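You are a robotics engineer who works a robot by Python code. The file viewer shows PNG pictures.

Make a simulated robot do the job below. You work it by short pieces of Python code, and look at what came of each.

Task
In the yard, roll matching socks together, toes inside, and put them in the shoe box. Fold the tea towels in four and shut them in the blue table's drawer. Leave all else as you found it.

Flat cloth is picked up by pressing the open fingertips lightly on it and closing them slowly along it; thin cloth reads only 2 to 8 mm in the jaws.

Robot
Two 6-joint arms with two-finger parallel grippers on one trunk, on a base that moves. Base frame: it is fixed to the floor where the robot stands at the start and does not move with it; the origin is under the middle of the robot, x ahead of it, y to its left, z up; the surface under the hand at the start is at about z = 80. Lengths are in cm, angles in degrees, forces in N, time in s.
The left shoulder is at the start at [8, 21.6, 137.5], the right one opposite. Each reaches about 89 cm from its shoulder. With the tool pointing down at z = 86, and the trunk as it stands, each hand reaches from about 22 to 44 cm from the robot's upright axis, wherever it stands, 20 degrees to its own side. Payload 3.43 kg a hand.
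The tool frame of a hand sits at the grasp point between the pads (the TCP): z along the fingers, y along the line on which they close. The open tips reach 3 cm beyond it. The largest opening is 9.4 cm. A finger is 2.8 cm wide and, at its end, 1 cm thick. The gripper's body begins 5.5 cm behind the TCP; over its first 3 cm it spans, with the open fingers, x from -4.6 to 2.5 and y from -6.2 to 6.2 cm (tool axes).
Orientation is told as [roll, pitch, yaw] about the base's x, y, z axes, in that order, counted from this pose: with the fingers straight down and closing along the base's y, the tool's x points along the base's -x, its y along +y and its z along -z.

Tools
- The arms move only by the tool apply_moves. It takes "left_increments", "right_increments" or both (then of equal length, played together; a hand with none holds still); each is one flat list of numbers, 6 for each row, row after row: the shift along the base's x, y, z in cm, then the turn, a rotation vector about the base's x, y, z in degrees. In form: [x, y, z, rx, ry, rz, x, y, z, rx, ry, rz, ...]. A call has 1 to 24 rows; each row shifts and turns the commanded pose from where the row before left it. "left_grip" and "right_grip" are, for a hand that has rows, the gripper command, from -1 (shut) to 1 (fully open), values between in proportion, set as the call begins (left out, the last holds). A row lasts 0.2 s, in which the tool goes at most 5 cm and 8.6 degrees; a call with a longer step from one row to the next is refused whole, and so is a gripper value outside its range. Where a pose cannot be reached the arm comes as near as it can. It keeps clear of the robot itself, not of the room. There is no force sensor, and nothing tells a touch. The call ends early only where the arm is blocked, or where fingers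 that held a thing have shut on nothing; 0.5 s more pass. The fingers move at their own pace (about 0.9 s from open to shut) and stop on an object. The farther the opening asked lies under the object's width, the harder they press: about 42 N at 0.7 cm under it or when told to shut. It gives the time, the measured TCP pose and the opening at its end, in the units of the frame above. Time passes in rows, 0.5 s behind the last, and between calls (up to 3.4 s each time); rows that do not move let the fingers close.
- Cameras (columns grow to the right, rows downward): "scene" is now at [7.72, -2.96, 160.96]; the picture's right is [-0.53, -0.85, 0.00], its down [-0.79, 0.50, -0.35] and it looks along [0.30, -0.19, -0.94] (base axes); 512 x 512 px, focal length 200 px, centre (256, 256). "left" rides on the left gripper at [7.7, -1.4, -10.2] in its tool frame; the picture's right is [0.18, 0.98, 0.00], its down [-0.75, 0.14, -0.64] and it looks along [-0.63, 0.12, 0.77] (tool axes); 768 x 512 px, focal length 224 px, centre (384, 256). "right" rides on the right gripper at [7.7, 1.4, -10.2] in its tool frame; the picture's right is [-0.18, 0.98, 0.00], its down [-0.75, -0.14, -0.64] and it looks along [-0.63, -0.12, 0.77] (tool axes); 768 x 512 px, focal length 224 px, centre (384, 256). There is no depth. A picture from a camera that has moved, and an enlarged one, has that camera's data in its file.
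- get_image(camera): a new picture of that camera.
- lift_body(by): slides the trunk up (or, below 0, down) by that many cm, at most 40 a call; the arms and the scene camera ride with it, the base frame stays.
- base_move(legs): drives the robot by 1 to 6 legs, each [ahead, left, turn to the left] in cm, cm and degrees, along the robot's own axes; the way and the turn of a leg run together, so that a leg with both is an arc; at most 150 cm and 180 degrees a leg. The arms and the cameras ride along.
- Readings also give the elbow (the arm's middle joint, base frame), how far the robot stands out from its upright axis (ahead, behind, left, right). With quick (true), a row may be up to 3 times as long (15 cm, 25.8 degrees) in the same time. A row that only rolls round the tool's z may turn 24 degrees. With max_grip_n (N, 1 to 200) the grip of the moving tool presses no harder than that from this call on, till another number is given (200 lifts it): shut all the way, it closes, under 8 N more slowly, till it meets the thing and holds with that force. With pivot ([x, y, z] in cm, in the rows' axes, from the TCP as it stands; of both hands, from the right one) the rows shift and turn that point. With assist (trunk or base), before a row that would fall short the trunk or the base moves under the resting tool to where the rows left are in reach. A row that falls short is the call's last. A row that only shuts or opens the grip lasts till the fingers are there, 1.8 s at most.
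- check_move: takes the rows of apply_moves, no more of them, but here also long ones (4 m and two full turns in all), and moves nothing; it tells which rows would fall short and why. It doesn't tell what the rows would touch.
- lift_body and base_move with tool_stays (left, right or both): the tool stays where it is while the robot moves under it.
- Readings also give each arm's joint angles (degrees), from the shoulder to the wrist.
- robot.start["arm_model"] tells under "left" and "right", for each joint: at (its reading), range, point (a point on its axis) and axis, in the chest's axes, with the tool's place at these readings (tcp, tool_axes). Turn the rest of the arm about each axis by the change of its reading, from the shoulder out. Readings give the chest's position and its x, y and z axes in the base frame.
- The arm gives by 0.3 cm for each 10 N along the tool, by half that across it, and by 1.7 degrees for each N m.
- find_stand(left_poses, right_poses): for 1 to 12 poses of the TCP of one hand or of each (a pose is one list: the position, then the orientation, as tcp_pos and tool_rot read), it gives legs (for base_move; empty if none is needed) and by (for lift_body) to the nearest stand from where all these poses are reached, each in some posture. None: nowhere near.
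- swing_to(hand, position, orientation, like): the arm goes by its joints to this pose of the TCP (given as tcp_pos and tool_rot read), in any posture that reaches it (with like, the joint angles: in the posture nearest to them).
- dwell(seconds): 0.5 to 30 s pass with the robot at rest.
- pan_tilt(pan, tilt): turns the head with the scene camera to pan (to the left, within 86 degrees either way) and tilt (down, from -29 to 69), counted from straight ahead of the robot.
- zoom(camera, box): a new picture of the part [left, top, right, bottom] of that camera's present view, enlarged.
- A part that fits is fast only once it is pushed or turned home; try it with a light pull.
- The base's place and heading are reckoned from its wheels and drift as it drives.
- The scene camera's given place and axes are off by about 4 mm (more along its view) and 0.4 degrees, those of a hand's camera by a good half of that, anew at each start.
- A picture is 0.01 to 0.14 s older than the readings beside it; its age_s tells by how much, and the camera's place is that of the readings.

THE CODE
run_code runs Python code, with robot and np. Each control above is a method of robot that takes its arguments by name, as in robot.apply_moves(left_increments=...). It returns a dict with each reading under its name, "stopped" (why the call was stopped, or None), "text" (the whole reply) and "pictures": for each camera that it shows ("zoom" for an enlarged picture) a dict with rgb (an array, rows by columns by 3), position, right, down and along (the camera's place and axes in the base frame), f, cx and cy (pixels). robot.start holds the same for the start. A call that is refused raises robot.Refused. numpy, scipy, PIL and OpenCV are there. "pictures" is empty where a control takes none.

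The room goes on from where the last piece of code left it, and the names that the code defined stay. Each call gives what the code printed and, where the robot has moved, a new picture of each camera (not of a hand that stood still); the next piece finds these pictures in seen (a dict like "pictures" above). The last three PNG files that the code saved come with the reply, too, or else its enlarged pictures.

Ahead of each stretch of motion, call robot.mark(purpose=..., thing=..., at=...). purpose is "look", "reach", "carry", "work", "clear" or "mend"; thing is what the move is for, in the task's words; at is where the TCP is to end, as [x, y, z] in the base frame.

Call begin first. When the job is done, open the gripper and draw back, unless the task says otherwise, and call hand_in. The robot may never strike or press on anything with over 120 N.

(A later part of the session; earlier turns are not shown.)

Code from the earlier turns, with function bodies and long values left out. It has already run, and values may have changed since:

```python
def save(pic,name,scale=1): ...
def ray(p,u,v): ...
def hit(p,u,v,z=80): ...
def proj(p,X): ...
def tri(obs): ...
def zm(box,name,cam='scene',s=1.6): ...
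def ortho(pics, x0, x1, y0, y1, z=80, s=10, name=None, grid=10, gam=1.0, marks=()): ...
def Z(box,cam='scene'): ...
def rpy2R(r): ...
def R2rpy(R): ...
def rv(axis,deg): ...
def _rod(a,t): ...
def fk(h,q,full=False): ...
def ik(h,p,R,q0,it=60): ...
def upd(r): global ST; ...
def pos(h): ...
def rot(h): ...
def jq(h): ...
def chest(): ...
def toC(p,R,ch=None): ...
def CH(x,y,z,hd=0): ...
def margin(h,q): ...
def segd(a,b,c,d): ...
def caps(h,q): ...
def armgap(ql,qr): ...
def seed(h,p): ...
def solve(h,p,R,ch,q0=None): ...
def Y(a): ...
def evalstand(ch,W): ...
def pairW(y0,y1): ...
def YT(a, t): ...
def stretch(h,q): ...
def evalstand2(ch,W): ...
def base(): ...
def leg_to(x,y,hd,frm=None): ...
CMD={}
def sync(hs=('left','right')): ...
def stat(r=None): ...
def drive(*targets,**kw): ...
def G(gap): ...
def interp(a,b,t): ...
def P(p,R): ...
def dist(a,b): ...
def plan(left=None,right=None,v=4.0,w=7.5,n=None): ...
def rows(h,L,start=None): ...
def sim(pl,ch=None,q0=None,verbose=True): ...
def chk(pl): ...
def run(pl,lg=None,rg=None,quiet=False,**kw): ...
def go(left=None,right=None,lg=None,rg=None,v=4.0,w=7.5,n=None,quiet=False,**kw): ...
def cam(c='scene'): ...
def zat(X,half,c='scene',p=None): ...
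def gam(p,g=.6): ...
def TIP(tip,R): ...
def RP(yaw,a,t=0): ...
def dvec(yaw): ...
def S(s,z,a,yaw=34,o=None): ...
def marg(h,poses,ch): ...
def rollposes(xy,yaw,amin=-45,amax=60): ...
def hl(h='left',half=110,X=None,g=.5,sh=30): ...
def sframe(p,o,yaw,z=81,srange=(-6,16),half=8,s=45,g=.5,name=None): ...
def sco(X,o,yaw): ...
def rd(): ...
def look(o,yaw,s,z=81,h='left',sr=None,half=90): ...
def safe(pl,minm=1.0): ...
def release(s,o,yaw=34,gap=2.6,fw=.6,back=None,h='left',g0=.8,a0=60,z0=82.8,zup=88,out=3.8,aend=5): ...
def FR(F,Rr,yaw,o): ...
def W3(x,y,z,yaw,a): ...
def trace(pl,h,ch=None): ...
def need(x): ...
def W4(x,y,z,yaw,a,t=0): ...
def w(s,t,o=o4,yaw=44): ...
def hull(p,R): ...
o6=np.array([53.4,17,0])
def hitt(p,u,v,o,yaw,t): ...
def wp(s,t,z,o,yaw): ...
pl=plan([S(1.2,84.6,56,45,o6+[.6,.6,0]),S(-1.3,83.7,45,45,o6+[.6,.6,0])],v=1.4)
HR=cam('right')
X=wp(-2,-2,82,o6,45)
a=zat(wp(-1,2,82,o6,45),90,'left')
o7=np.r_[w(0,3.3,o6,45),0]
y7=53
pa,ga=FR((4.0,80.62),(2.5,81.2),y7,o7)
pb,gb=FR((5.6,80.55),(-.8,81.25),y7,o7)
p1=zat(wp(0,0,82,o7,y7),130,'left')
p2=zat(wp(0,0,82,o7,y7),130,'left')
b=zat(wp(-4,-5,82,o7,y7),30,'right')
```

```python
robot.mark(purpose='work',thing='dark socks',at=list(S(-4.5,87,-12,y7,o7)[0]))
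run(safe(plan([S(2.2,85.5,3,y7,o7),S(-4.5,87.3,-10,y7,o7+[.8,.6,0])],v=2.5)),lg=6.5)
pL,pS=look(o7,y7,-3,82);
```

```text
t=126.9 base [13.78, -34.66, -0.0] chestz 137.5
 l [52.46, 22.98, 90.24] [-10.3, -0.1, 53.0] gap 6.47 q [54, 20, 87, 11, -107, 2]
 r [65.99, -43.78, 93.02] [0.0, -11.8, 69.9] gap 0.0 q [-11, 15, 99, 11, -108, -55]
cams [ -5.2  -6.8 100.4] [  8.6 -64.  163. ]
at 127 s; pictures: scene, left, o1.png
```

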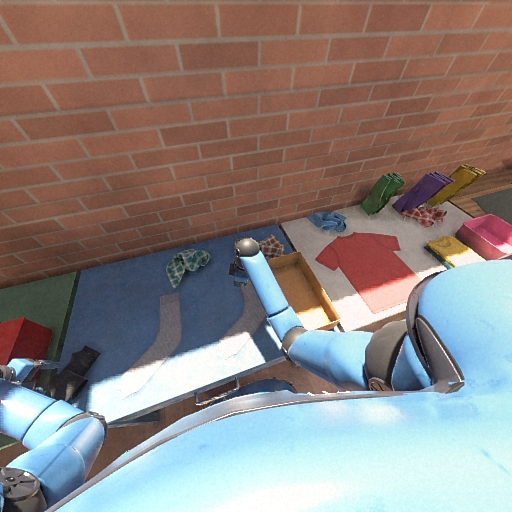

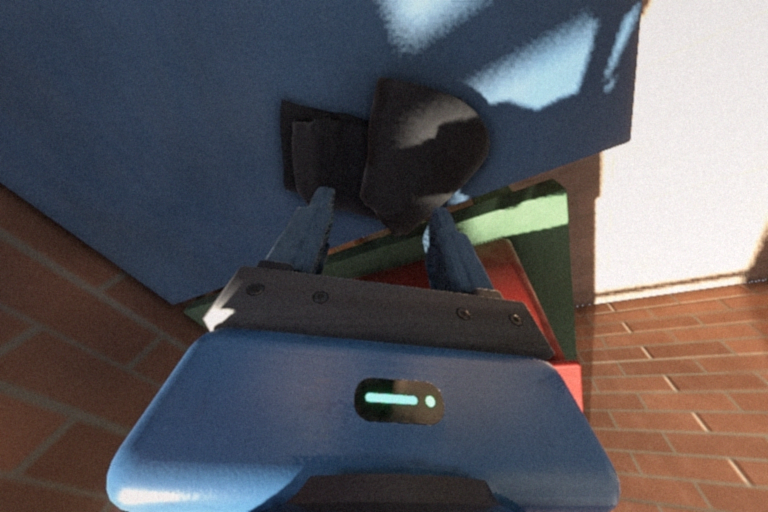

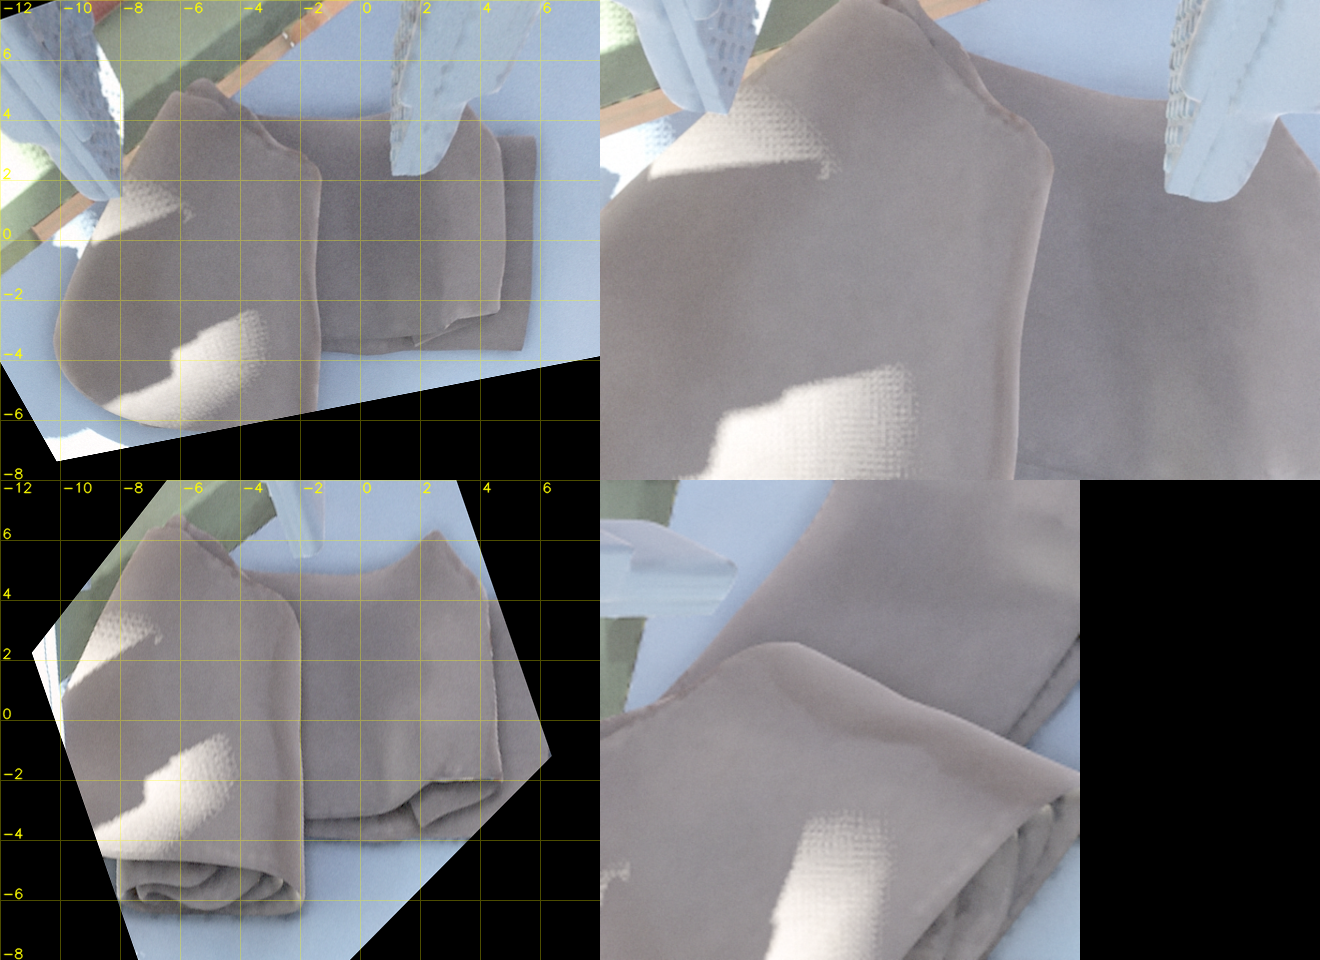

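```python
def chkw(left=None,right=None):
    a={}
    if left is not None: a['left_increments']=rows('left',[P(*x) for x in left])
    if right is not None: a['right_increments']=rows('right',[P(*x) for x in right])
    r=robot.check_move(**a);print('check:',r['text'][:500]);return r
ogL=np.r_[w(0,-3.9,o7,y7),0]
H=np.array([54,-30,98.])
Lh=TIP(H+[2,-2.2,0],RP(180,90));Rh=TIP(H+[-2,2.0,0],RP(0,90))
print(Lh[1].round(2),Rh[1].round(2))
Lp_=[S(-5.6,80.75,0,y7,ogL),S(-4.4,87,-3,y7,ogL),W4(54,2,92,110,0),W4(55,-15,95,165,40),Lh,Lh]
Rpre=(Rh[0]+[0,-10,0],Rh[1])
Rp_=[CMD['right'],CMD['right'],W4(60,-46,96,35,25),W4(54,-42,98,5,70),Rpre,Rh]
pl=plan(Lp_,Rp_);sim(pl);chk(pl);
```

```text
[[ 1. -0. -0.]
 [-0. -0. -1.]
 [ 0.  1. -0.]] [[-1.  0.  0.]
 [ 0.  0.  1.]
 [ 0.  1. -0.]]
sim rows 32 {'left': 'err 11.6 margin 0 step 11 q [  7  -2  92  90 -97 172]', 'right': 'err 8.8 margin 0 step 6 q [ -9  -8  99  90 -81   1]'} armgap 0.0
check: left hand would fall short: row 5, 6, 7, 8, 9, 10, 11, 12, 13, 14, 15, 16 (row 5: joint 5 at its end (1 is at the shoulder); short by 3.0 cm and 9.0 degrees; another posture of the arm reaches the last pose; with assist the robot looks for a place from which the rows are in reach)
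right hand would fall short: row 4, 5, 6, 7, 8, 9, 10, 11, 12, 13 (row 4: joint 5 at its end (1 is at the shoulder); short by 0.9 cm and 4.0 degrees; another posture of the arm reaches the last pose; with assist the robot looks for a place from which the rows are in reach)
at 127 s; pictures: scene
```

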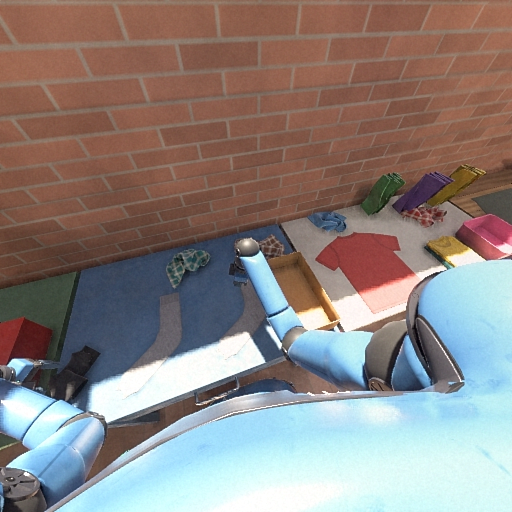

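```python
def fromC(p,R,ch=None):
    c,A=ch if ch is not None else chest();return c+A@p,A@R
def jpath(h,targets,start=None,q0=None,K=8,ch=None):
    """dense waypoints along joint-space lines through the targets"""
    a=CMD[h] if start is None else start
    q,_=ik(h,*toC(*a,ch),jq(h) if q0 is None else q0);out=[];qs=[]
    for T in targets:
        best=None
        # follow the straight line for the seed, then polish
        qq=q
        for t in np.linspace(0,1,7)[1:]: qq,e=ik(h,*toC(*interp(a,T,t),ch),qq,25)
        qq,e=ik(h,*toC(*T,ch),qq,80)
        if e>.1: print('unreached',h,T[0].round(1),'err %.1f'%e,qq.round())
        for t in np.linspace(0,1,K+1)[1:]: out.append(fromC(*fk(h,q+(qq-q)*t),ch))
        out[-1]=P(*T);q=qq;a=T;qs.append(qq)
    return out,qs
def retime(paths,v=4.0,w=7.5,start=None):
    """paths: hand -> equally long dense pose lists; resample into even rows"""
    W={h:[CMD[h] if start is None else start[h]]+list(L) for h,L in paths.items()};K=len(next(iter(W.values())))-1
    c=[max(max(dist(W[h][k],W[h][k+1])[0]/v,dist(W[h][k],W[h][k+1])[1]/w) for h in W)+1e-6 for k in range(K)]
    s=np.r_[0,np.cumsum(c)];N=int(np.ceil(s[-1]-1e-3));out={h:[] for h in W}
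    for x in np.linspace(0,s[-1],N+1)[1:]:
        k=min(K-1,np.searchsorted(s,x-1e-9)-1);t=(x-s[k])/c[k]
        for h in W: out[h].append(interp(W[h][k],W[h][k+1],min(1,t)))
    return out
def low(pl):
    return {h:(round(min(hull(*x)[:,2].min() for x in L),1),round(min((x[0]+3*x[1][:,2])[2] for x in L),1)) for h,L in pl.items()}
for Hx,Hz in((54,98),(60,95),(62,92),(56,92),(62,100)):
  for sl in(-12,0,12):
    Hh=np.array([Hx,-30,Hz]);M=rv([0,1,0],sl)
    Lh=TIP(Hh+M@[2,-2.2,0],M@RP(180,90));Rh=TIP(Hh+M@[-2,2.0,0],M@RP(0,90))
    ql,e=ik('left',*toC(*Lh),[7,0,90,90,-95,165]);qr,e2=ik('right',*toC(*Rh),[-9,0,90,90,-85,0])
    print(Hx,Hz,sl,ql.round(),round(e,1),qr.round(),round(e2,1))
```

```text
54 98 -12 [  7.  -2.  93.  90. -97. 170.] 0.0 [ -9.  -8.  98.  90. -81. -12.] 0.0
54 98 0 [  7.  -2.  92.  90. -97. 172.] 3.1 [ -9.  -8.  99.  90. -81.   1.] 0.0
54 98 12 [  7.  -2.  92.  90. -97. 172.] 7.0 [ -9.  -8. 100.  90. -81.  14.] 0.0
60 95 -12 [  6.   9.  75.  89. -96. 162.] 0.0 [ -7.   3.  82.  91. -83. -18.] 0.0
60 95 0 [  6.   9.  74.  89. -96. 172.] 0.5 [ -7.   2.  83.  91. -83.  -5.] 0.0
60 95 12 [  6.   9.  73.  89. -96. 172.] 4.4 [ -7.   2.  83.  91. -83.   8.] 0.0
62 92 -12 [  6.  14.  63.  89. -96. 155.] 0.0 [ -7.   7.  70.  92. -83. -25.] 0.0
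62 92 0 [  6.  14.  62.  89. -96. 166.] 0.0 [ -7.   7.  71.  91. -83. -12.] 0.0
62 92 12 [  6.  15.  60.  88. -96. 172.] 1.7 [ -7.   7.  72.  91. -83.   1.] 0.0
56 92 -12 [  7.   3.  77.  89. -97. 158.] 0.0 [ -8.  -3.  82.  92. -82. -23.] 0.0
56 92 0 [  7.   4.  76.  89. -97. 169.] 0.0 [ -8.  -3.  83.  91. -82. -10.] 0.0
56 92 12 [  7.   4.  75.  89. -97. 172.] 2.9 [ -8.  -3.  84.  91. -82.   3.] 0.0
62 100 -12 [  6.  11.  82.  90. -96. 171.] 0.0 [ -7.   5.  88.  90. -83.  -9.] 0.0
62 100 0 [  6.  11.  81.  90. -96. 172.] 3.4 [ -7.   4.  89.  90. -83.   4.] 0.0
62 100 12 [  6.  11.  80.  90. -96. 172.] 7.4 [ -7.   5.  90.  90. -83.  16.] 0.0
at 127 s; pictures: none, as the robot has not moved
```

```python
Hh=np.array([60,-20,93.]);M=rv([0,1,0],-4)
Lh=TIP(Hh+M@[2,-2.6,0],M@RP(180,90));Rh=TIP(Hh+M@[-2,2.0,0],M@RP(0,90));Rpre=(Rh[0]+[0,-10,.5],Rh[1])
g0=S(-5.6,80.75,0,y7,ogL);g1=S(-4.6,80.8,-4,y7,ogL);lift=S(-3,88.5,-3,y7,ogL)
Lw,ql=jpath('left',[lift,Lh],start=g1);Rw,qr=jpath('right',[W4(62,-42,96,45,8,14),Rpre])
pl=retime({'left':Lw,'right':Rw},start={'left':g1,'right':CMD['right']});print(low(pl),ql,qr)
full={'left':[g1]+pl['left']+[Lh]*3,'right':[CMD['right']]+pl['right']+[interp(Rpre,Rh,t) for t in(.4,.7,1)]}
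sim(full);r=chk(full)
print([(p+3*R[:,2]).round(0).tolist() for p,R in pl['left'][::3]])
```

```text
unreached right [ 61.8 -42.8  98.9] err 1.2 [ -12.   12.  114.   16. -115.  -24.]
{'left': (np.float64(85.0), np.float64(82.9)), 'right': (np.float64(87.0), np.float64(91.8))} [array([  48.32630117,   13.06807809,   99.76110617,    3.20365962,
       -112.54203203,    5.84737447]), array([  19.05468257,   13.76663505,   64.49843274,   85.93216902,
       -108.69615368,  163.60292517])] [array([ -11.52729528,   12.26684869,  113.70355713,   16.12403536,
       -115.        ,  -23.87853915]), array([ -7.28746112,   2.93724299,  78.8478241 ,  91.09776646,
       -82.71081399, -12.27787893])]
sim rows 29 {'left': 'err 0.0 margin 2 step 9 q [  19   14   64   86 -109  164]', 'right': 'err 0.8 margin 0 step 9 q [-22   8  72  94 -68 -15]'} armgap 0.0
check: right hand would fall short: row 3 (row 3: joint 5 at its end (1 is at the shoulder); short by 0.8 cm and 3.0 degrees; another posture of the arm reaches the last pose; with assist the robot looks for a place from which the rows are in reach)
[[50.0, 19.0, 83.0], [52.0, 17.0, 88.0], [56.0, 10.0, 86.0], [59.0, 2.0, 86.0], [61.0, -4.0, 86.0], [62.0, -10.0, 87.0], [62.0, -15.0, 89.0], [62.0, -19.0, 91.0], [62.0, -23.0, 93.0]]
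at 127 s; pictures: scene
```

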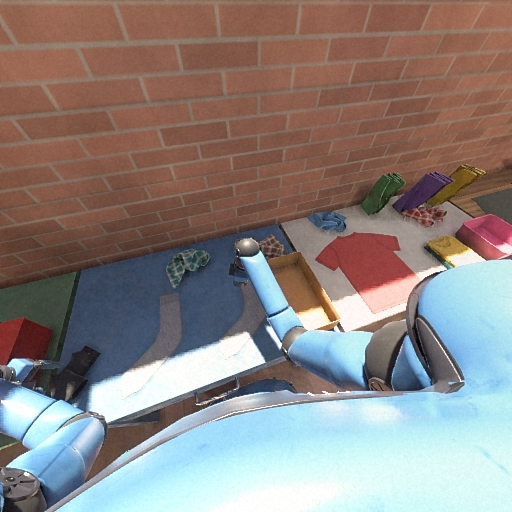

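```python
Hh=np.array([60,-19,94.5]);M=rv([0,1,0],-6)
Lh=TIP(Hh+M@[2,-2.6,0],M@RP(180,90));Rh=TIP(Hh+M@[-2,2.0,0],M@RP(0,90));Rpre=(Rh[0]+[0,-9,0],Rh[1])
Lw,ql=jpath('left',[S(-3,89,-6,y7,ogL),TIP([60,-2,92],rv([0,1,0],-12)@RP(125,32)),Lh],start=g1,K=6);Rw,qr=jpath('right',[Rpre],K=18)
pl=retime({'left':Lw,'right':Rw},start={'left':g1,'right':CMD['right']});print(low(pl),[q.round() for q in ql+qr])
full={'left':[g1]+pl['left']+[Lh]*3,'right':[CMD['right']]+pl['right']+[interp(Rpre,Rh,t) for t in(.4,.7,1)]}
sim(full);r=chk(full)
print([(p+3*R[:,2]).round(0).tolist() for p,R in pl['left'][::3]])
if 'every row' in r['text']:
    robot.mark(purpose='reach',thing='dark socks',at=list(g1[0]))
    go([S(-5.6,85.3,-2,y7,ogL),g0],lg=9.4,v=[2.5,1.5],n=[3,0],quiet=True)
    p1=zat(pos('left')+rot('left')[:,2]*3,130,'left')
    go([interp(g0,g1,.6)],lg=6.3,n=[2],quiet=True);go([g1],lg=3.6,n=[2])
    p2=zat(pos('left')+rot('left')[:,2]*3,130,'left')
    save(np.hstack([gam(p1,.45),gam(p2,.45)]),'h.png')
```

```text
unreached left [60.7 -1.1 94.8] err 9.0 [  23.   22.   91.   15. -115.  109.]
{'left': (np.float64(87.6), np.float64(83.0)), 'right': (np.float64(87.6), np.float64(88.0))} [array([  50.,   13.,  100.,    6., -113.,    6.]), array([  23.,   22.,   91.,   15., -115.,  109.]), array([  20.,   13.,   68.,   87., -110.,  165.]), array([-10.,   3.,  80.,  91., -80., -13.])]
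sim rows 32 {'left': 'err 8.4 margin 0 step 11 q [  20   13   68   87 -110  165]', 'right': 'err 0.0 margin 7 step 7 q [-23   8  75  93 -67 -14]'} armgap 0.0
check: left hand would fall short: row 7, 8, 9, 10, 11, 12, 13, 14, 15, 16 (row 7: joint 5 at its end (1 is at the shoulder); short by 3.3 cm and 12.0 degrees; another posture of the arm reaches the last pose; with assist the robot looks for a place from which the rows are in reach)
[[50.0, 19.0, 83.0], [51.0, 18.0, 89.0], [57.0, 14.0, 90.0], [62.0, 8.0, 91.0], [64.0, 2.0, 91.0], [62.0, -3.0, 91.0], [66.0, -9.0, 90.0], [64.0, -15.0, 90.0], [63.0, -19.0, 92.0], [62.0, -22.0, 95.0]]
at 127 s; pictures: scene
```

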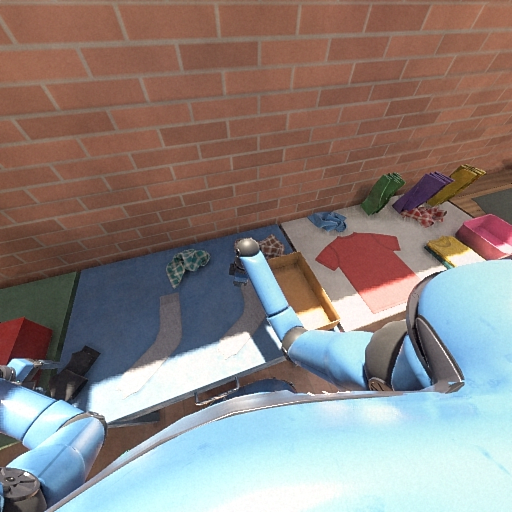

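```python
def qpath(h,Q,K=6,ch=None):
    return [fromC(*fk(h,Q[i]+(Q[i+1]-Q[i])*t),ch) for i in range(len(Q)-1) for t in np.linspace(0,1,K+1)[1:]]
def qof(h,T,q0=None,ch=None):
    q,e=ik(h,*toC(*T,ch),jq(h) if q0 is None else q0,100)
    if e>.1: print('unreached',h,np.round(T[0],1),'err %.1f'%e,q.round())
    return q
qa=qof('left',g1);qb=qof('left',S(-3,88.5,-8,y7,ogL));qc=qof('left',Lh,[20,13,68,87,-110,165])
qm=np.array([33,16,88,48,-102,85.])
Lw=qpath('left',[qa,qb,qm,qc]);Lw[-1]=Lh
pl=retime({'left':Lw,'right':Rw},start={'left':g1,'right':CMD['right']});print(low(pl))
full={'left':[g1]+pl['left']+[Lh]*3,'right':[CMD['right']]+pl['right']+[interp(Rpre,Rh,t) for t in(.4,.7,1)]}
sim(full);r=chk(full)
print([(p+3*R[:,2]).round(0).tolist() for p,R in pl['left'][::3]])
print('right hull over box',min([h_[2] for x in pl['right'] for h_ in hull(*x) if h_[1]<-54.5]+[999]))
if 'every row' in r['text']:
    robot.mark(purpose='reach',thing='dark socks',at=list(g1[0]))
    go([S(-5.6,85.3,-2,y7,ogL),g0],lg=9.4,v=[2.5,1.5],n=[3,0],quiet=True)
    p1=zat(pos('left')+rot('left')[:,2]*3,130,'left')
    go([interp(g0,g1,.6)],lg=6.3,n=[2],quiet=True);go([g1],lg=3.6,n=[2])
    p2=zat(pos('left')+rot('left')[:,2]*3,130,'left')
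    save(np.hstack([gam(p1,.45),gam(p2,.45)]),'h.png')
```

```text
{'left': (np.float64(87.5), np.float64(82.8)), 'right': (np.float64(87.6), np.float64(88.0))}
sim rows 31 {'left': 'err 0.0 margin 3 step 9 q [  20   13   68   87 -110  165]', 'right': 'err 0.0 margin 7 step 7 q [-23   8  75  93 -67 -14]'} armgap 0.0
check: every row is in reach
[[50.0, 19.0, 83.0], [51.0, 18.0, 88.0], [58.0, 12.0, 88.0], [64.0, 5.0, 89.0], [68.0, -2.0, 91.0], [67.0, -8.0, 92.0], [66.0, -13.0, 92.0], [65.0, -17.0, 93.0], [63.0, -20.0, 94.0]]
right hull over box 97.73709561290423
t=131.8 base [13.78, -34.66, -0.0] chestz 137.5
 l [49.48, 19.11, 83.77] [-4.1, -0.1, 53.1] gap 3.61 q [51, 11, 89, 4, -99, 2]
 r [66.0, -43.8, 93.01] [0.0, -11.8, 69.9] gap 0.0 q [-11, 15, 99, 11, -108, -55]
at 132 s; pictures: scene, left, h.png
```

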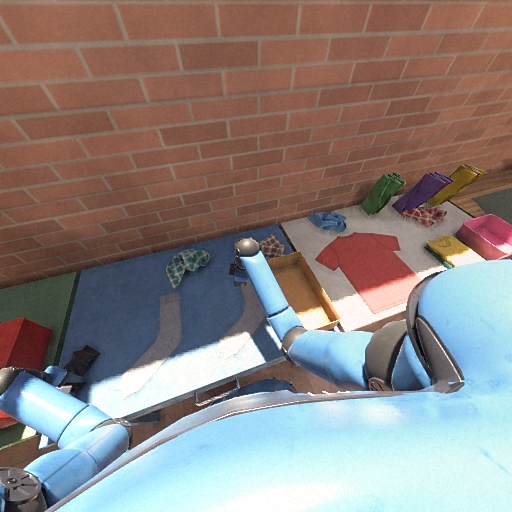

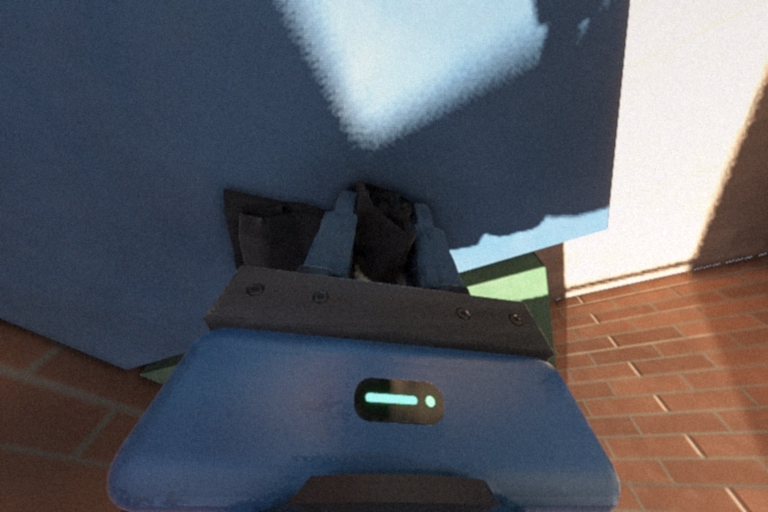

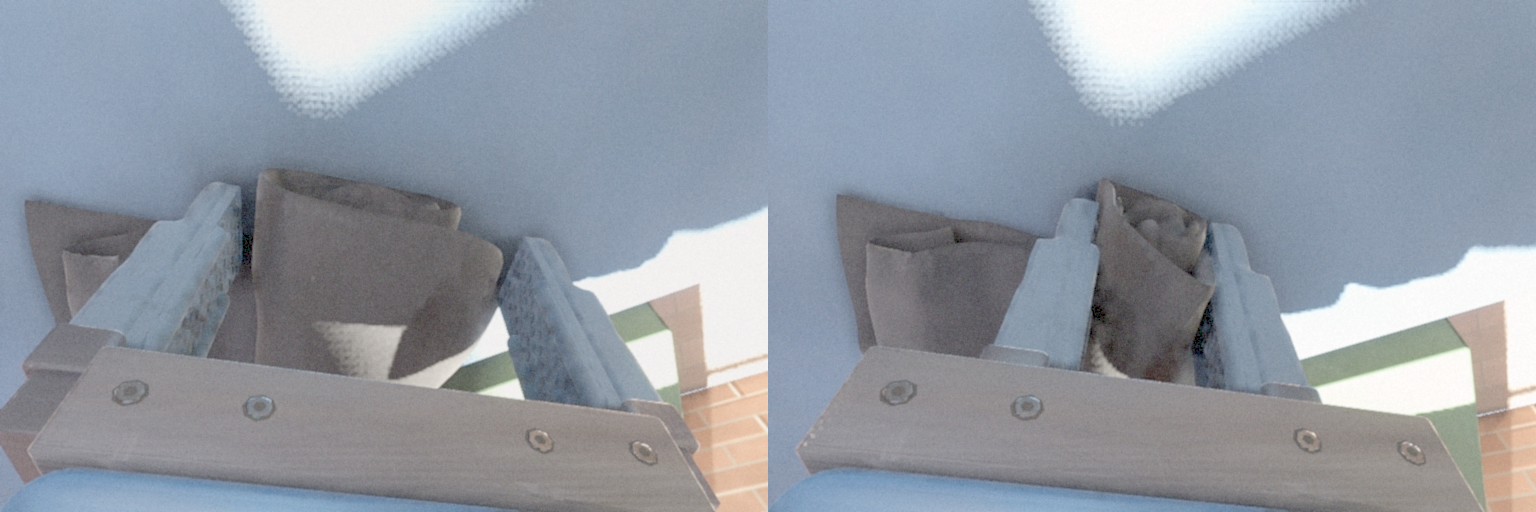

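```python
robot.mark(purpose='carry',thing='dark socks',at=list(Lh[0]))
k=4
first={'left':[g1,g1]+pl['left'][:k],'right':[CMD['right']]*2+pl['right'][:k]};rest={h:pl[h][k:] for h in pl}
run(first,lg=2.5,rg=9.4)
hl(half=130,sh=30);
```

```text
t=134.5 base [13.78, -34.66, -0.0] chestz 137.5
 l [50.66, 18.31, 91.38] [-7.9, 0.2, 53.2] gap 2.38 q [51, 13, 99, 8, -112, 5]
 r [62.15, -35.99, 90.39] [23.8, -28.5, 53.3] gap 9.39 q [-11, 11, 93, 37, -98, -41]
at 135 s; pictures: scene, right, left, h.png
```

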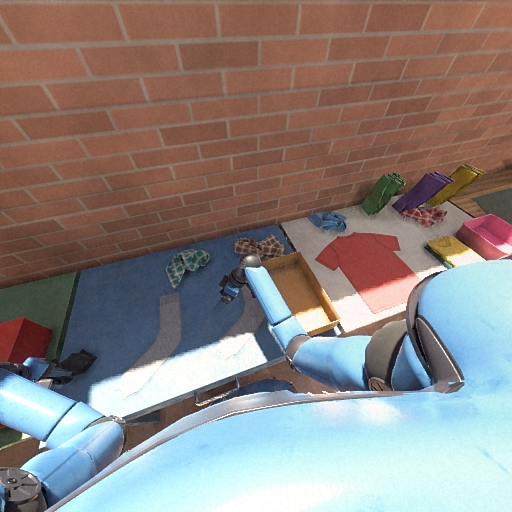

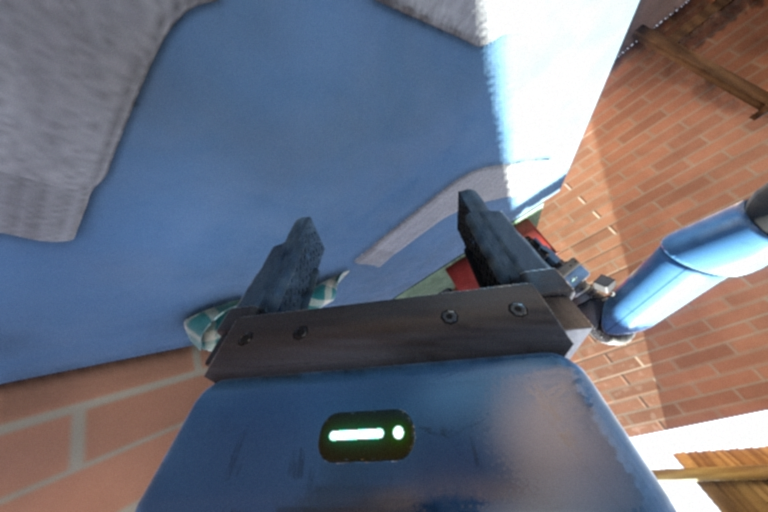

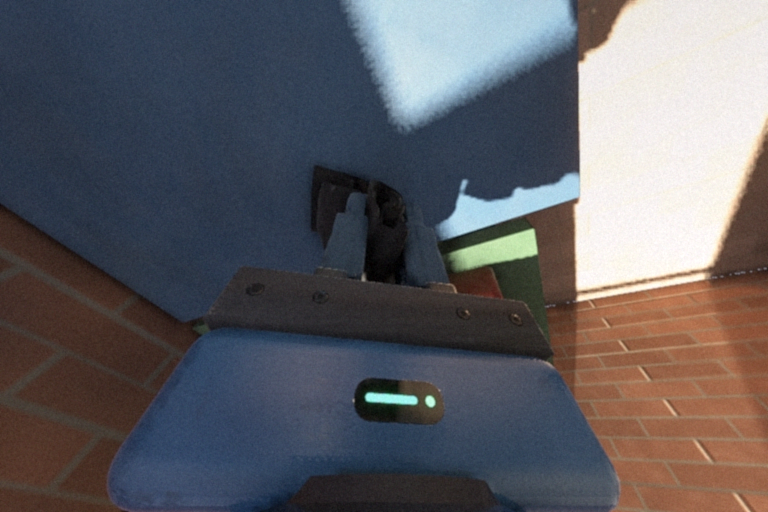

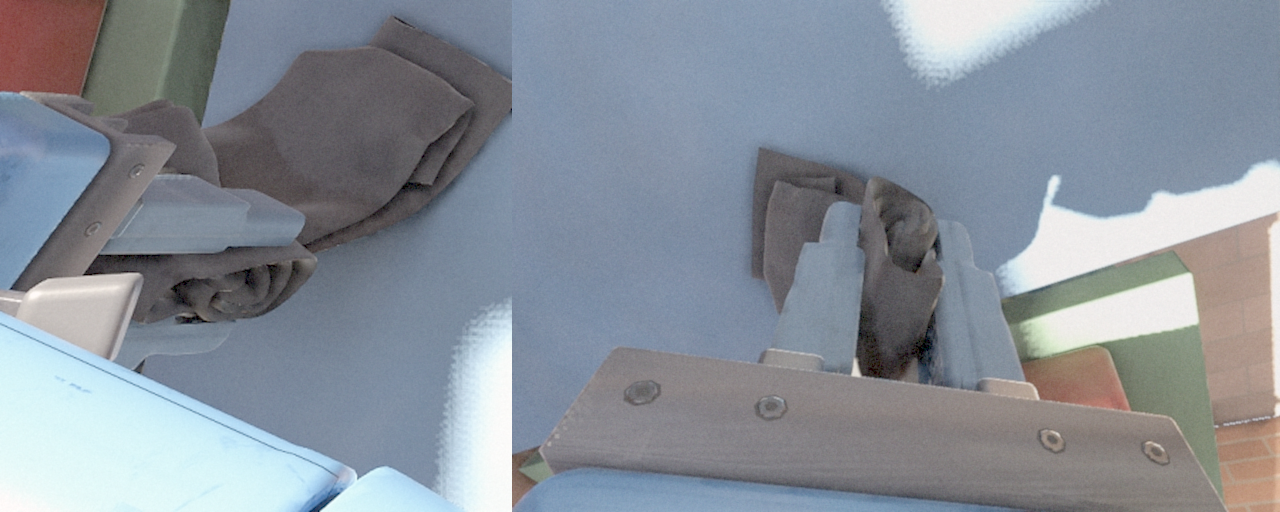

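```python
y8=-35;o8=np.array([61,-27,0.])
qa=jq('left')
T1=W4(58,8,95,25,18,20);T2=W4(60,-15,95.5,-10,45,8)
Lt=[T1,T2,S(-0+10,93,60,y8,o8),S(4,87.5,61,y8,o8),S(0,82.9,60,y8,o8)]
park=P([60,-68,99],rv([0,1,0],-14)@YT(50,6))
Rw=qpath('right',[jq('right'),qof('right',W4(62,-48,95,52,0,16)),qof('right',park)],K=4)
pa=retime({'left':[interp(CMD['left'],T1,t) for t in(.25,.5,.75,1)]+[interp(T1,T2,t) for t in(.25,.5,.75,1)],'right':Rw})
pb=plan(Lt[:2]+Lt[2:],v=[4,4,4,2.5,2]);nb=len(plan(Lt[:2],v=4)['left'])
pl={'left':pa['left']+pb['left'][nb:]};pl['right']=pa['right']+[park]*(len(pl['left'])-len(pa['right']))
sim(pl);print(low(pl));r=chk(pl)
print('right hull over box',min([h_[2] for x in pl['right'] for h_ in list(hull(*x))+[x[0]+3*x[1][:,2]] if h_[1]<-50]+[999]))
```

```text
sim rows 26 {'left': 'err 0.9 margin 0 step 9 q [-48  10  72 -58 -97  13]', 'right': 'err 0.0 margin 1 step 5 q [  23    6  122   12 -113  -67]'} armgap 3.1
{'left': (np.float64(81.8), np.float64(82.9)), 'right': (np.float64(93.1), np.float64(88.9))}
check: left hand would fall short: row 8, 9, 10 (row 8: joint 5 at its end (1 is at the shoulder); short by 2.4 cm and 3.0 degrees; another posture of the arm reaches the last pose; with assist the robot looks for a place from which the rows are in reach)
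right hull over box 93.95806905007473
at 135 s; pictures: scene
```

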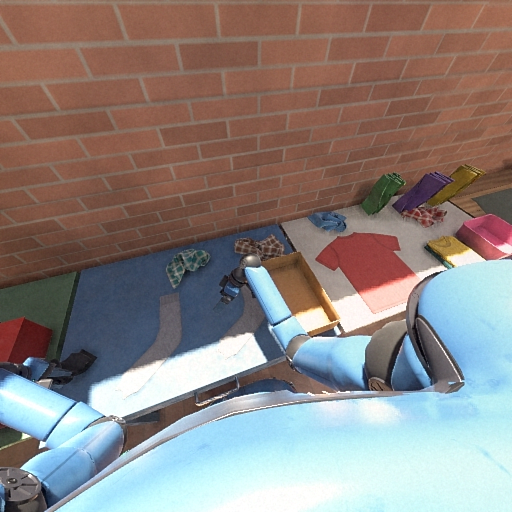

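```python
y8=-25;o8=np.array([62,-25,0.])
def St(s,z,a,yaw,o,t=0,lat=0): return TIP(np.r_[w(s,lat,o,yaw),z],RP(yaw,a,t))
Lt=[T1,T2,St(10,93,56,y8,o8,12),St(4,87.5,60,y8,o8,4),St(0,82.9,60,y8,o8)]
park=P([60,-72,99],rv([0,1,0],-14)@YT(50,4))
Rw=qpath('right',[jq('right'),qof('right',W4(62,-48,95,52,0,16)),qof('right',park)],K=4)
pa=retime({'left':[interp(CMD['left'],T1,t) for t in(.25,.5,.75,1)]+[interp(T1,T2,t) for t in(.25,.5,.75,1)],'right':Rw})
pb=plan(Lt,v=[4,4,4,2.5,2]);nb=len(plan(Lt[:2],v=4)['left'])
pl={'left':pa['left']+pb['left'][nb:]};pl['right']=pa['right']+[park]*(len(pl['left'])-len(pa['right']))
sim(pl);print(low(pl));r=chk(pl)
if 'every row' in r['text']:
    robot.mark(purpose='work',thing='dark socks',at=list(pl['left'][-1][0]))
    run(pl);hl(half=150,sh=30);
```

```text
sim rows 25 {'left': 'err 0.0 margin 2 step 9 q [ -44   15   65  -57 -101   18]', 'right': 'err 0.0 margin 1 step 5 q [  28    8  119   11 -114  -72]'} armgap 7.3
{'left': (np.float64(81.8), np.float64(82.9)), 'right': (np.float64(93.1), np.float64(88.9))}
check: every row is in reach
t=141.0 base [13.78, -34.66, -0.0] chestz 137.5
 l [60.88, -27.19, 84.48] [60.0, 0.1, -24.6] gap 2.38 q [-44, 15, 66, -57, -102, 18]
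 r [60.01, -72.04, 98.99] [-10.9, -13.1, 51.5] gap 9.39 q [28, 8, 119, 12, -114, -72]
at 141 s; pictures: scene, right, left, h.png
```

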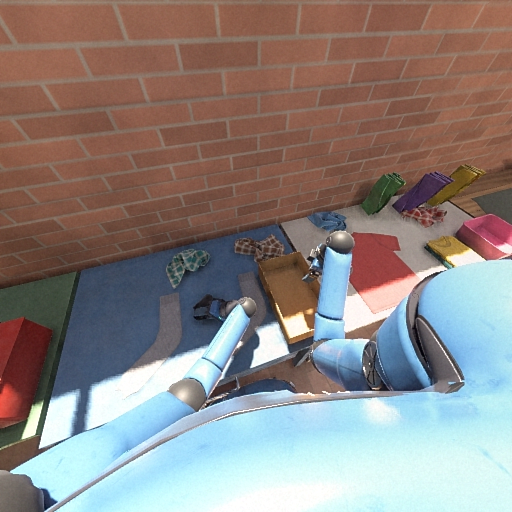

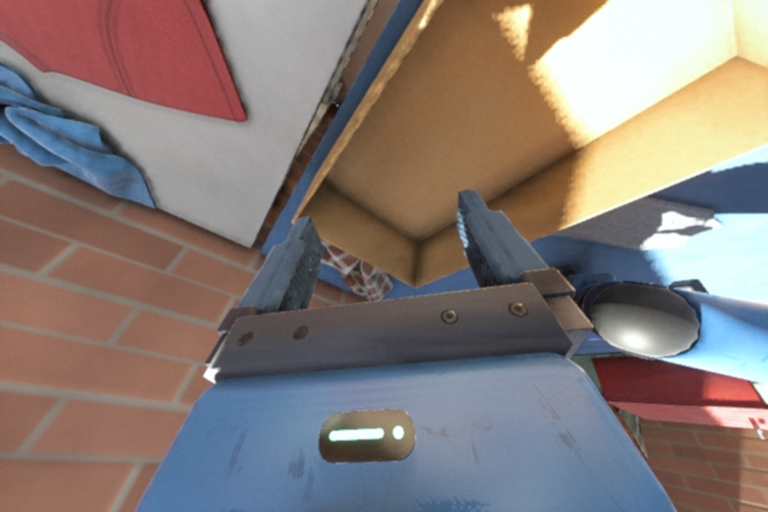

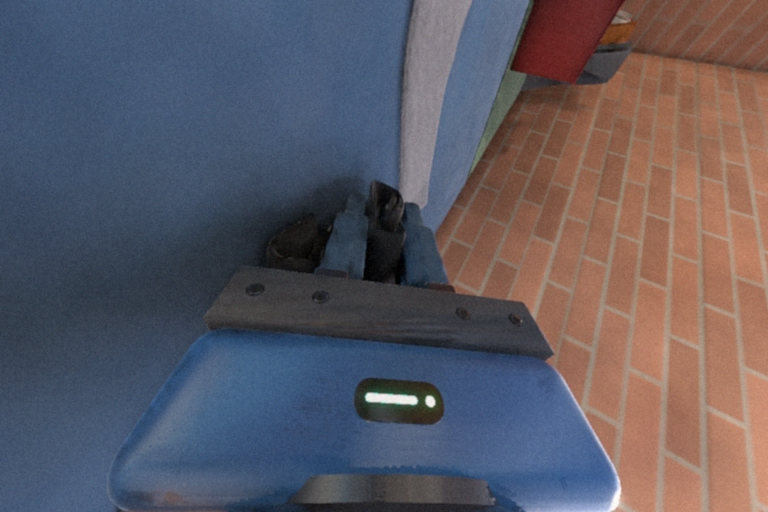

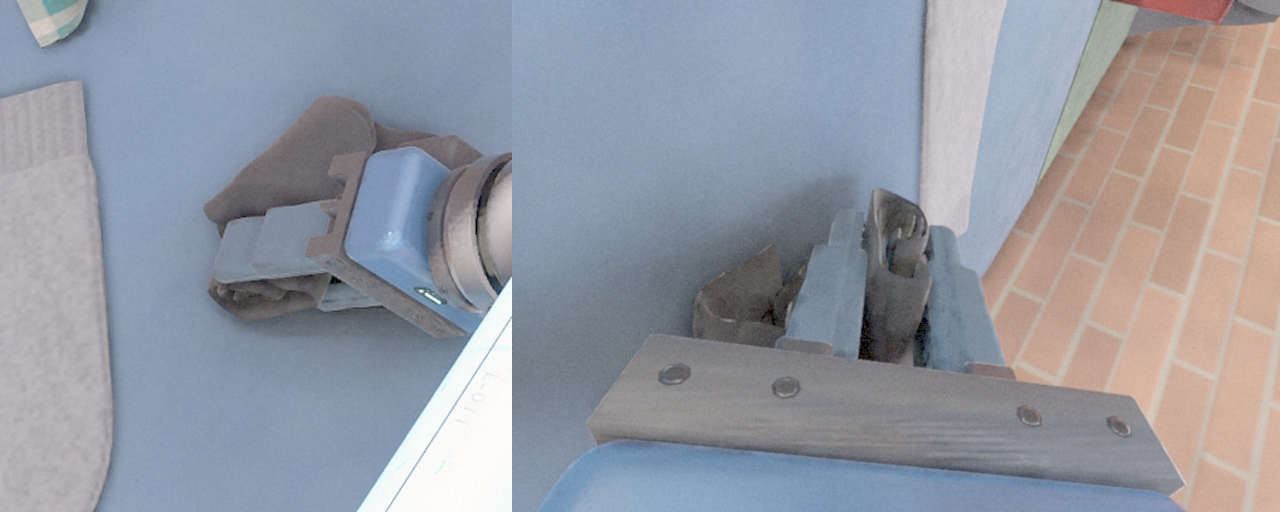

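```python
a=gam(Z([255,190,375,270],'left'),.42);b=gam(zat([66,-31,82],20),.45)
save(np.hstack([a,b]),'h.png',1.2)
HL=cam('left')
for uv in[(311,213),(266,243),(268,262),(325,228)]: print(uv,[sco(hit(HL,*uv,z),o8,y8) for z in(80.3,82)])
```

```text
(311, 213) [array([ 3.9, -1.1, 80.3]), array([ 5.6, -2.5, 82. ])]
(266, 243) [array([ 6.8, -0.6, 80.3]), array([ 7.9, -2.1, 82. ])]
(268, 262) [array([ 6.9,  0.6, 80.3]), array([ 8. , -1.2, 82. ])]
(325, 228) [array([ 2.7,  0.5, 80.3]), array([ 4.7, -1.3, 82. ])]
at 141 s; pictures: h.png
```

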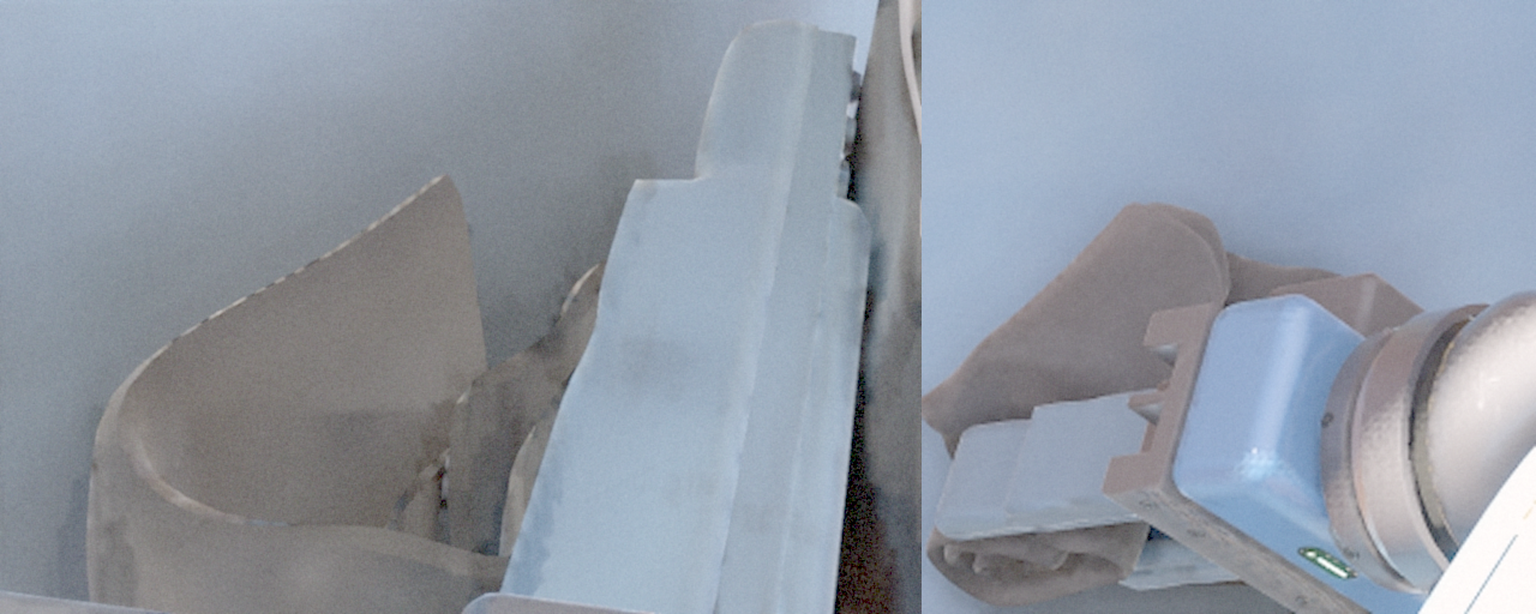

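```python
R_=CMD['left'][1];nrm=R_[:,1]*np.sign(R_[2,1]);p0=CMD['left'][0];side=R_[:,0]
robot.mark(purpose='clear',thing='dark socks',at=[52,-18,92])
run(safe(plan([(p0+nrm*.7-[0,0,.25],R_)],n=[2])),lg=4.6,quiet=True)
p1=CMD['left'][0]
pl=plan([(p1+side*5.5+dvec(y8)*.5,R_),St(2,87.5,45,y8,o8,0,-7),W4(57,-14,90,-10,5,10)],v=[1.6,3,4])
sim(pl);run(safe(pl))
pS=zat([64,-30,82],22);HL=cam('left');pL=zat([64,-29,82],60,'left')
save(np.hstack([gam(pS,.45),gam(pL,.45)]),'h.png',1.1)
save(sframe(pS,o8,y8,81.5,(-8,14),half=12,s=30),'o1.png')
```

```text
sim rows 12 {'left': 'err 0.0 margin 3 step 12 q [  -4   -4  122   -4 -108   -8]'} armgap 16.3
t=145.0 base [13.78, -34.66, -0.0] chestz 137.5
 l [56.43, -13.92, 93.01] [4.8, -10.1, -10.8] gap 4.58 q [-4, -4, 123, -4, -108, -8]
 r [60.02, -72.01, 99.0] [-10.9, -13.1, 51.5] gap 9.39 q [28, 8, 119, 12, -114, -72]
at 145 s; pictures: scene, left, h.png, o1.png
```

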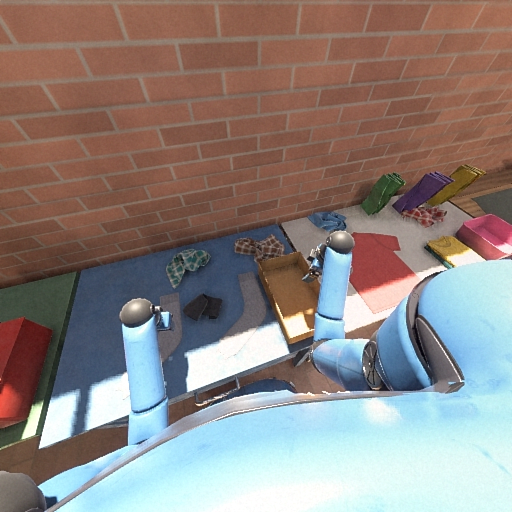

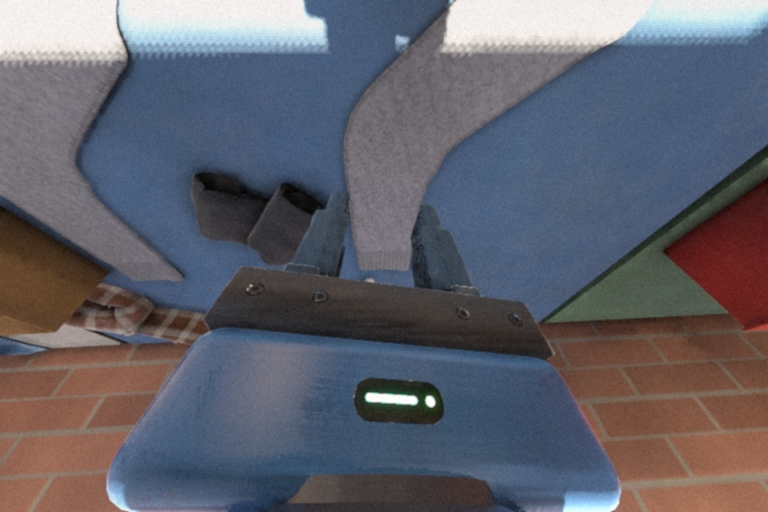

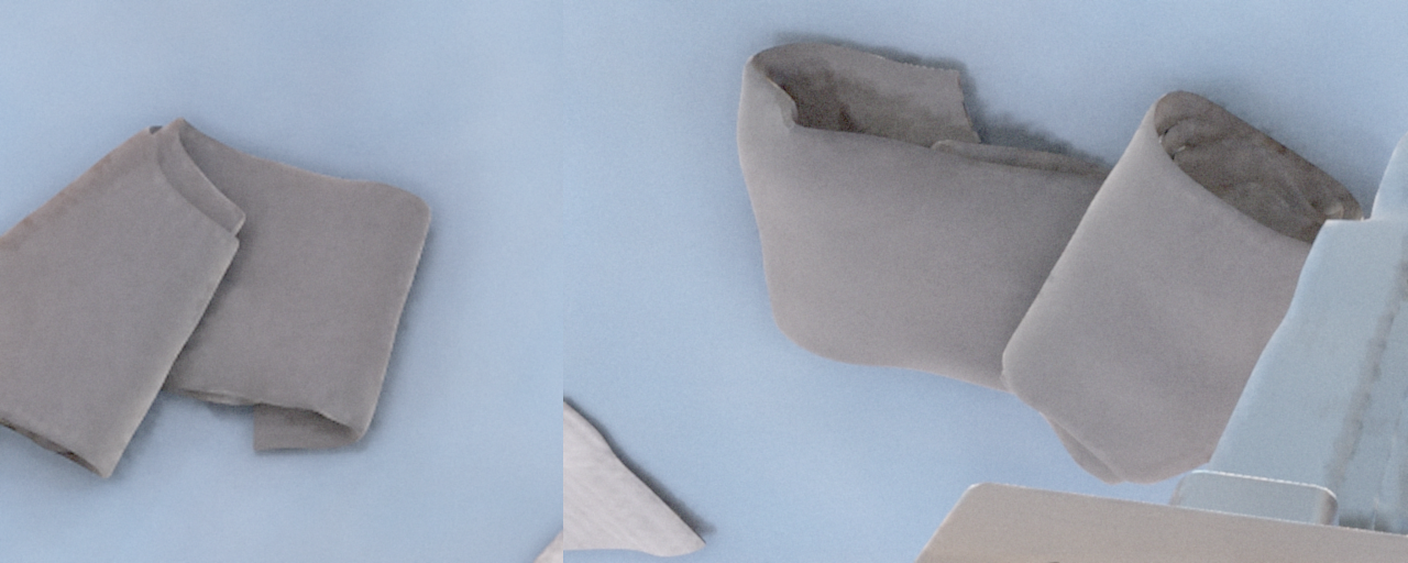

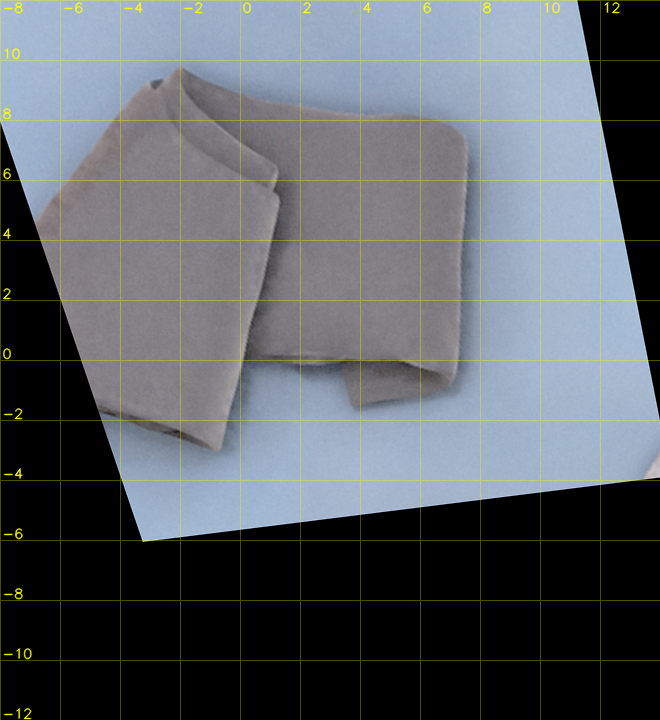

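```python
y9=-36;o9=np.r_[w(.4,2.2,o8,y8),0]+[0,-.5,0];print(o9)
pre=St(-3.6,88.5,-3,y9,o9,4)
Rw=qpath('right',[jq('right'),qof('right',pre,[-38,20,80,0,-100,70])],K=10);Rw[-1]=pre
Lpark=W4(52,10,90.5,15,0,8)
pl=retime({'right':Rw,'left':[interp(CMD['left'],Lpark,min(1,t*1.5)) for t in np.linspace(.1,1,10)]})
sim(pl);print(low(pl));print([(p+3*R[:,2]).round(0).tolist() for p,R in pl['right'][::3]])
robot.mark(purpose='reach',thing='dark socks',at=list(St(-3,80.8,0,y9,o9)[0]))
run(safe(pl),rg=9.4)
look(o9,y9,-2,81.8,h='right');
```

```text
[ 63.82482983 -26.79228329   0.        ]
sim rows 14 {'right': 'err 0.0 margin 2 step 11 q [ -38   34   67   -5 -102   73]', 'left': 'err 0.0 margin 3 step 5 q [  39    3  116    4 -112  -23]'} armgap 19.2
{'right': (np.float64(96.5), np.float64(88.5)), 'left': (np.float64(97.5), np.float64(90.1))}
[[63.0, -69.0, 95.0], [69.0, -60.0, 93.0], [71.0, -49.0, 91.0], [71.0, -38.0, 90.0], [68.0, -27.0, 89.0]]
t=148.4 base [13.78, -34.66, -0.0] chestz 137.5
 l [51.53, 10.1, 93.55] [-0.1, -8.0, 14.8] gap 4.58 q [40, 3, 116, 4, -112, -23]
 r [65.84, -23.69, 91.46] [-3.0, -4.0, -35.8] gap 9.39 q [-38, 34, 67, -5, -102, 73]
cams [ -5.7  -8.5 101. ] [ 31.6 -26.1 163. ]
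at 148 s; pictures: scene, right, left, o1.png
```

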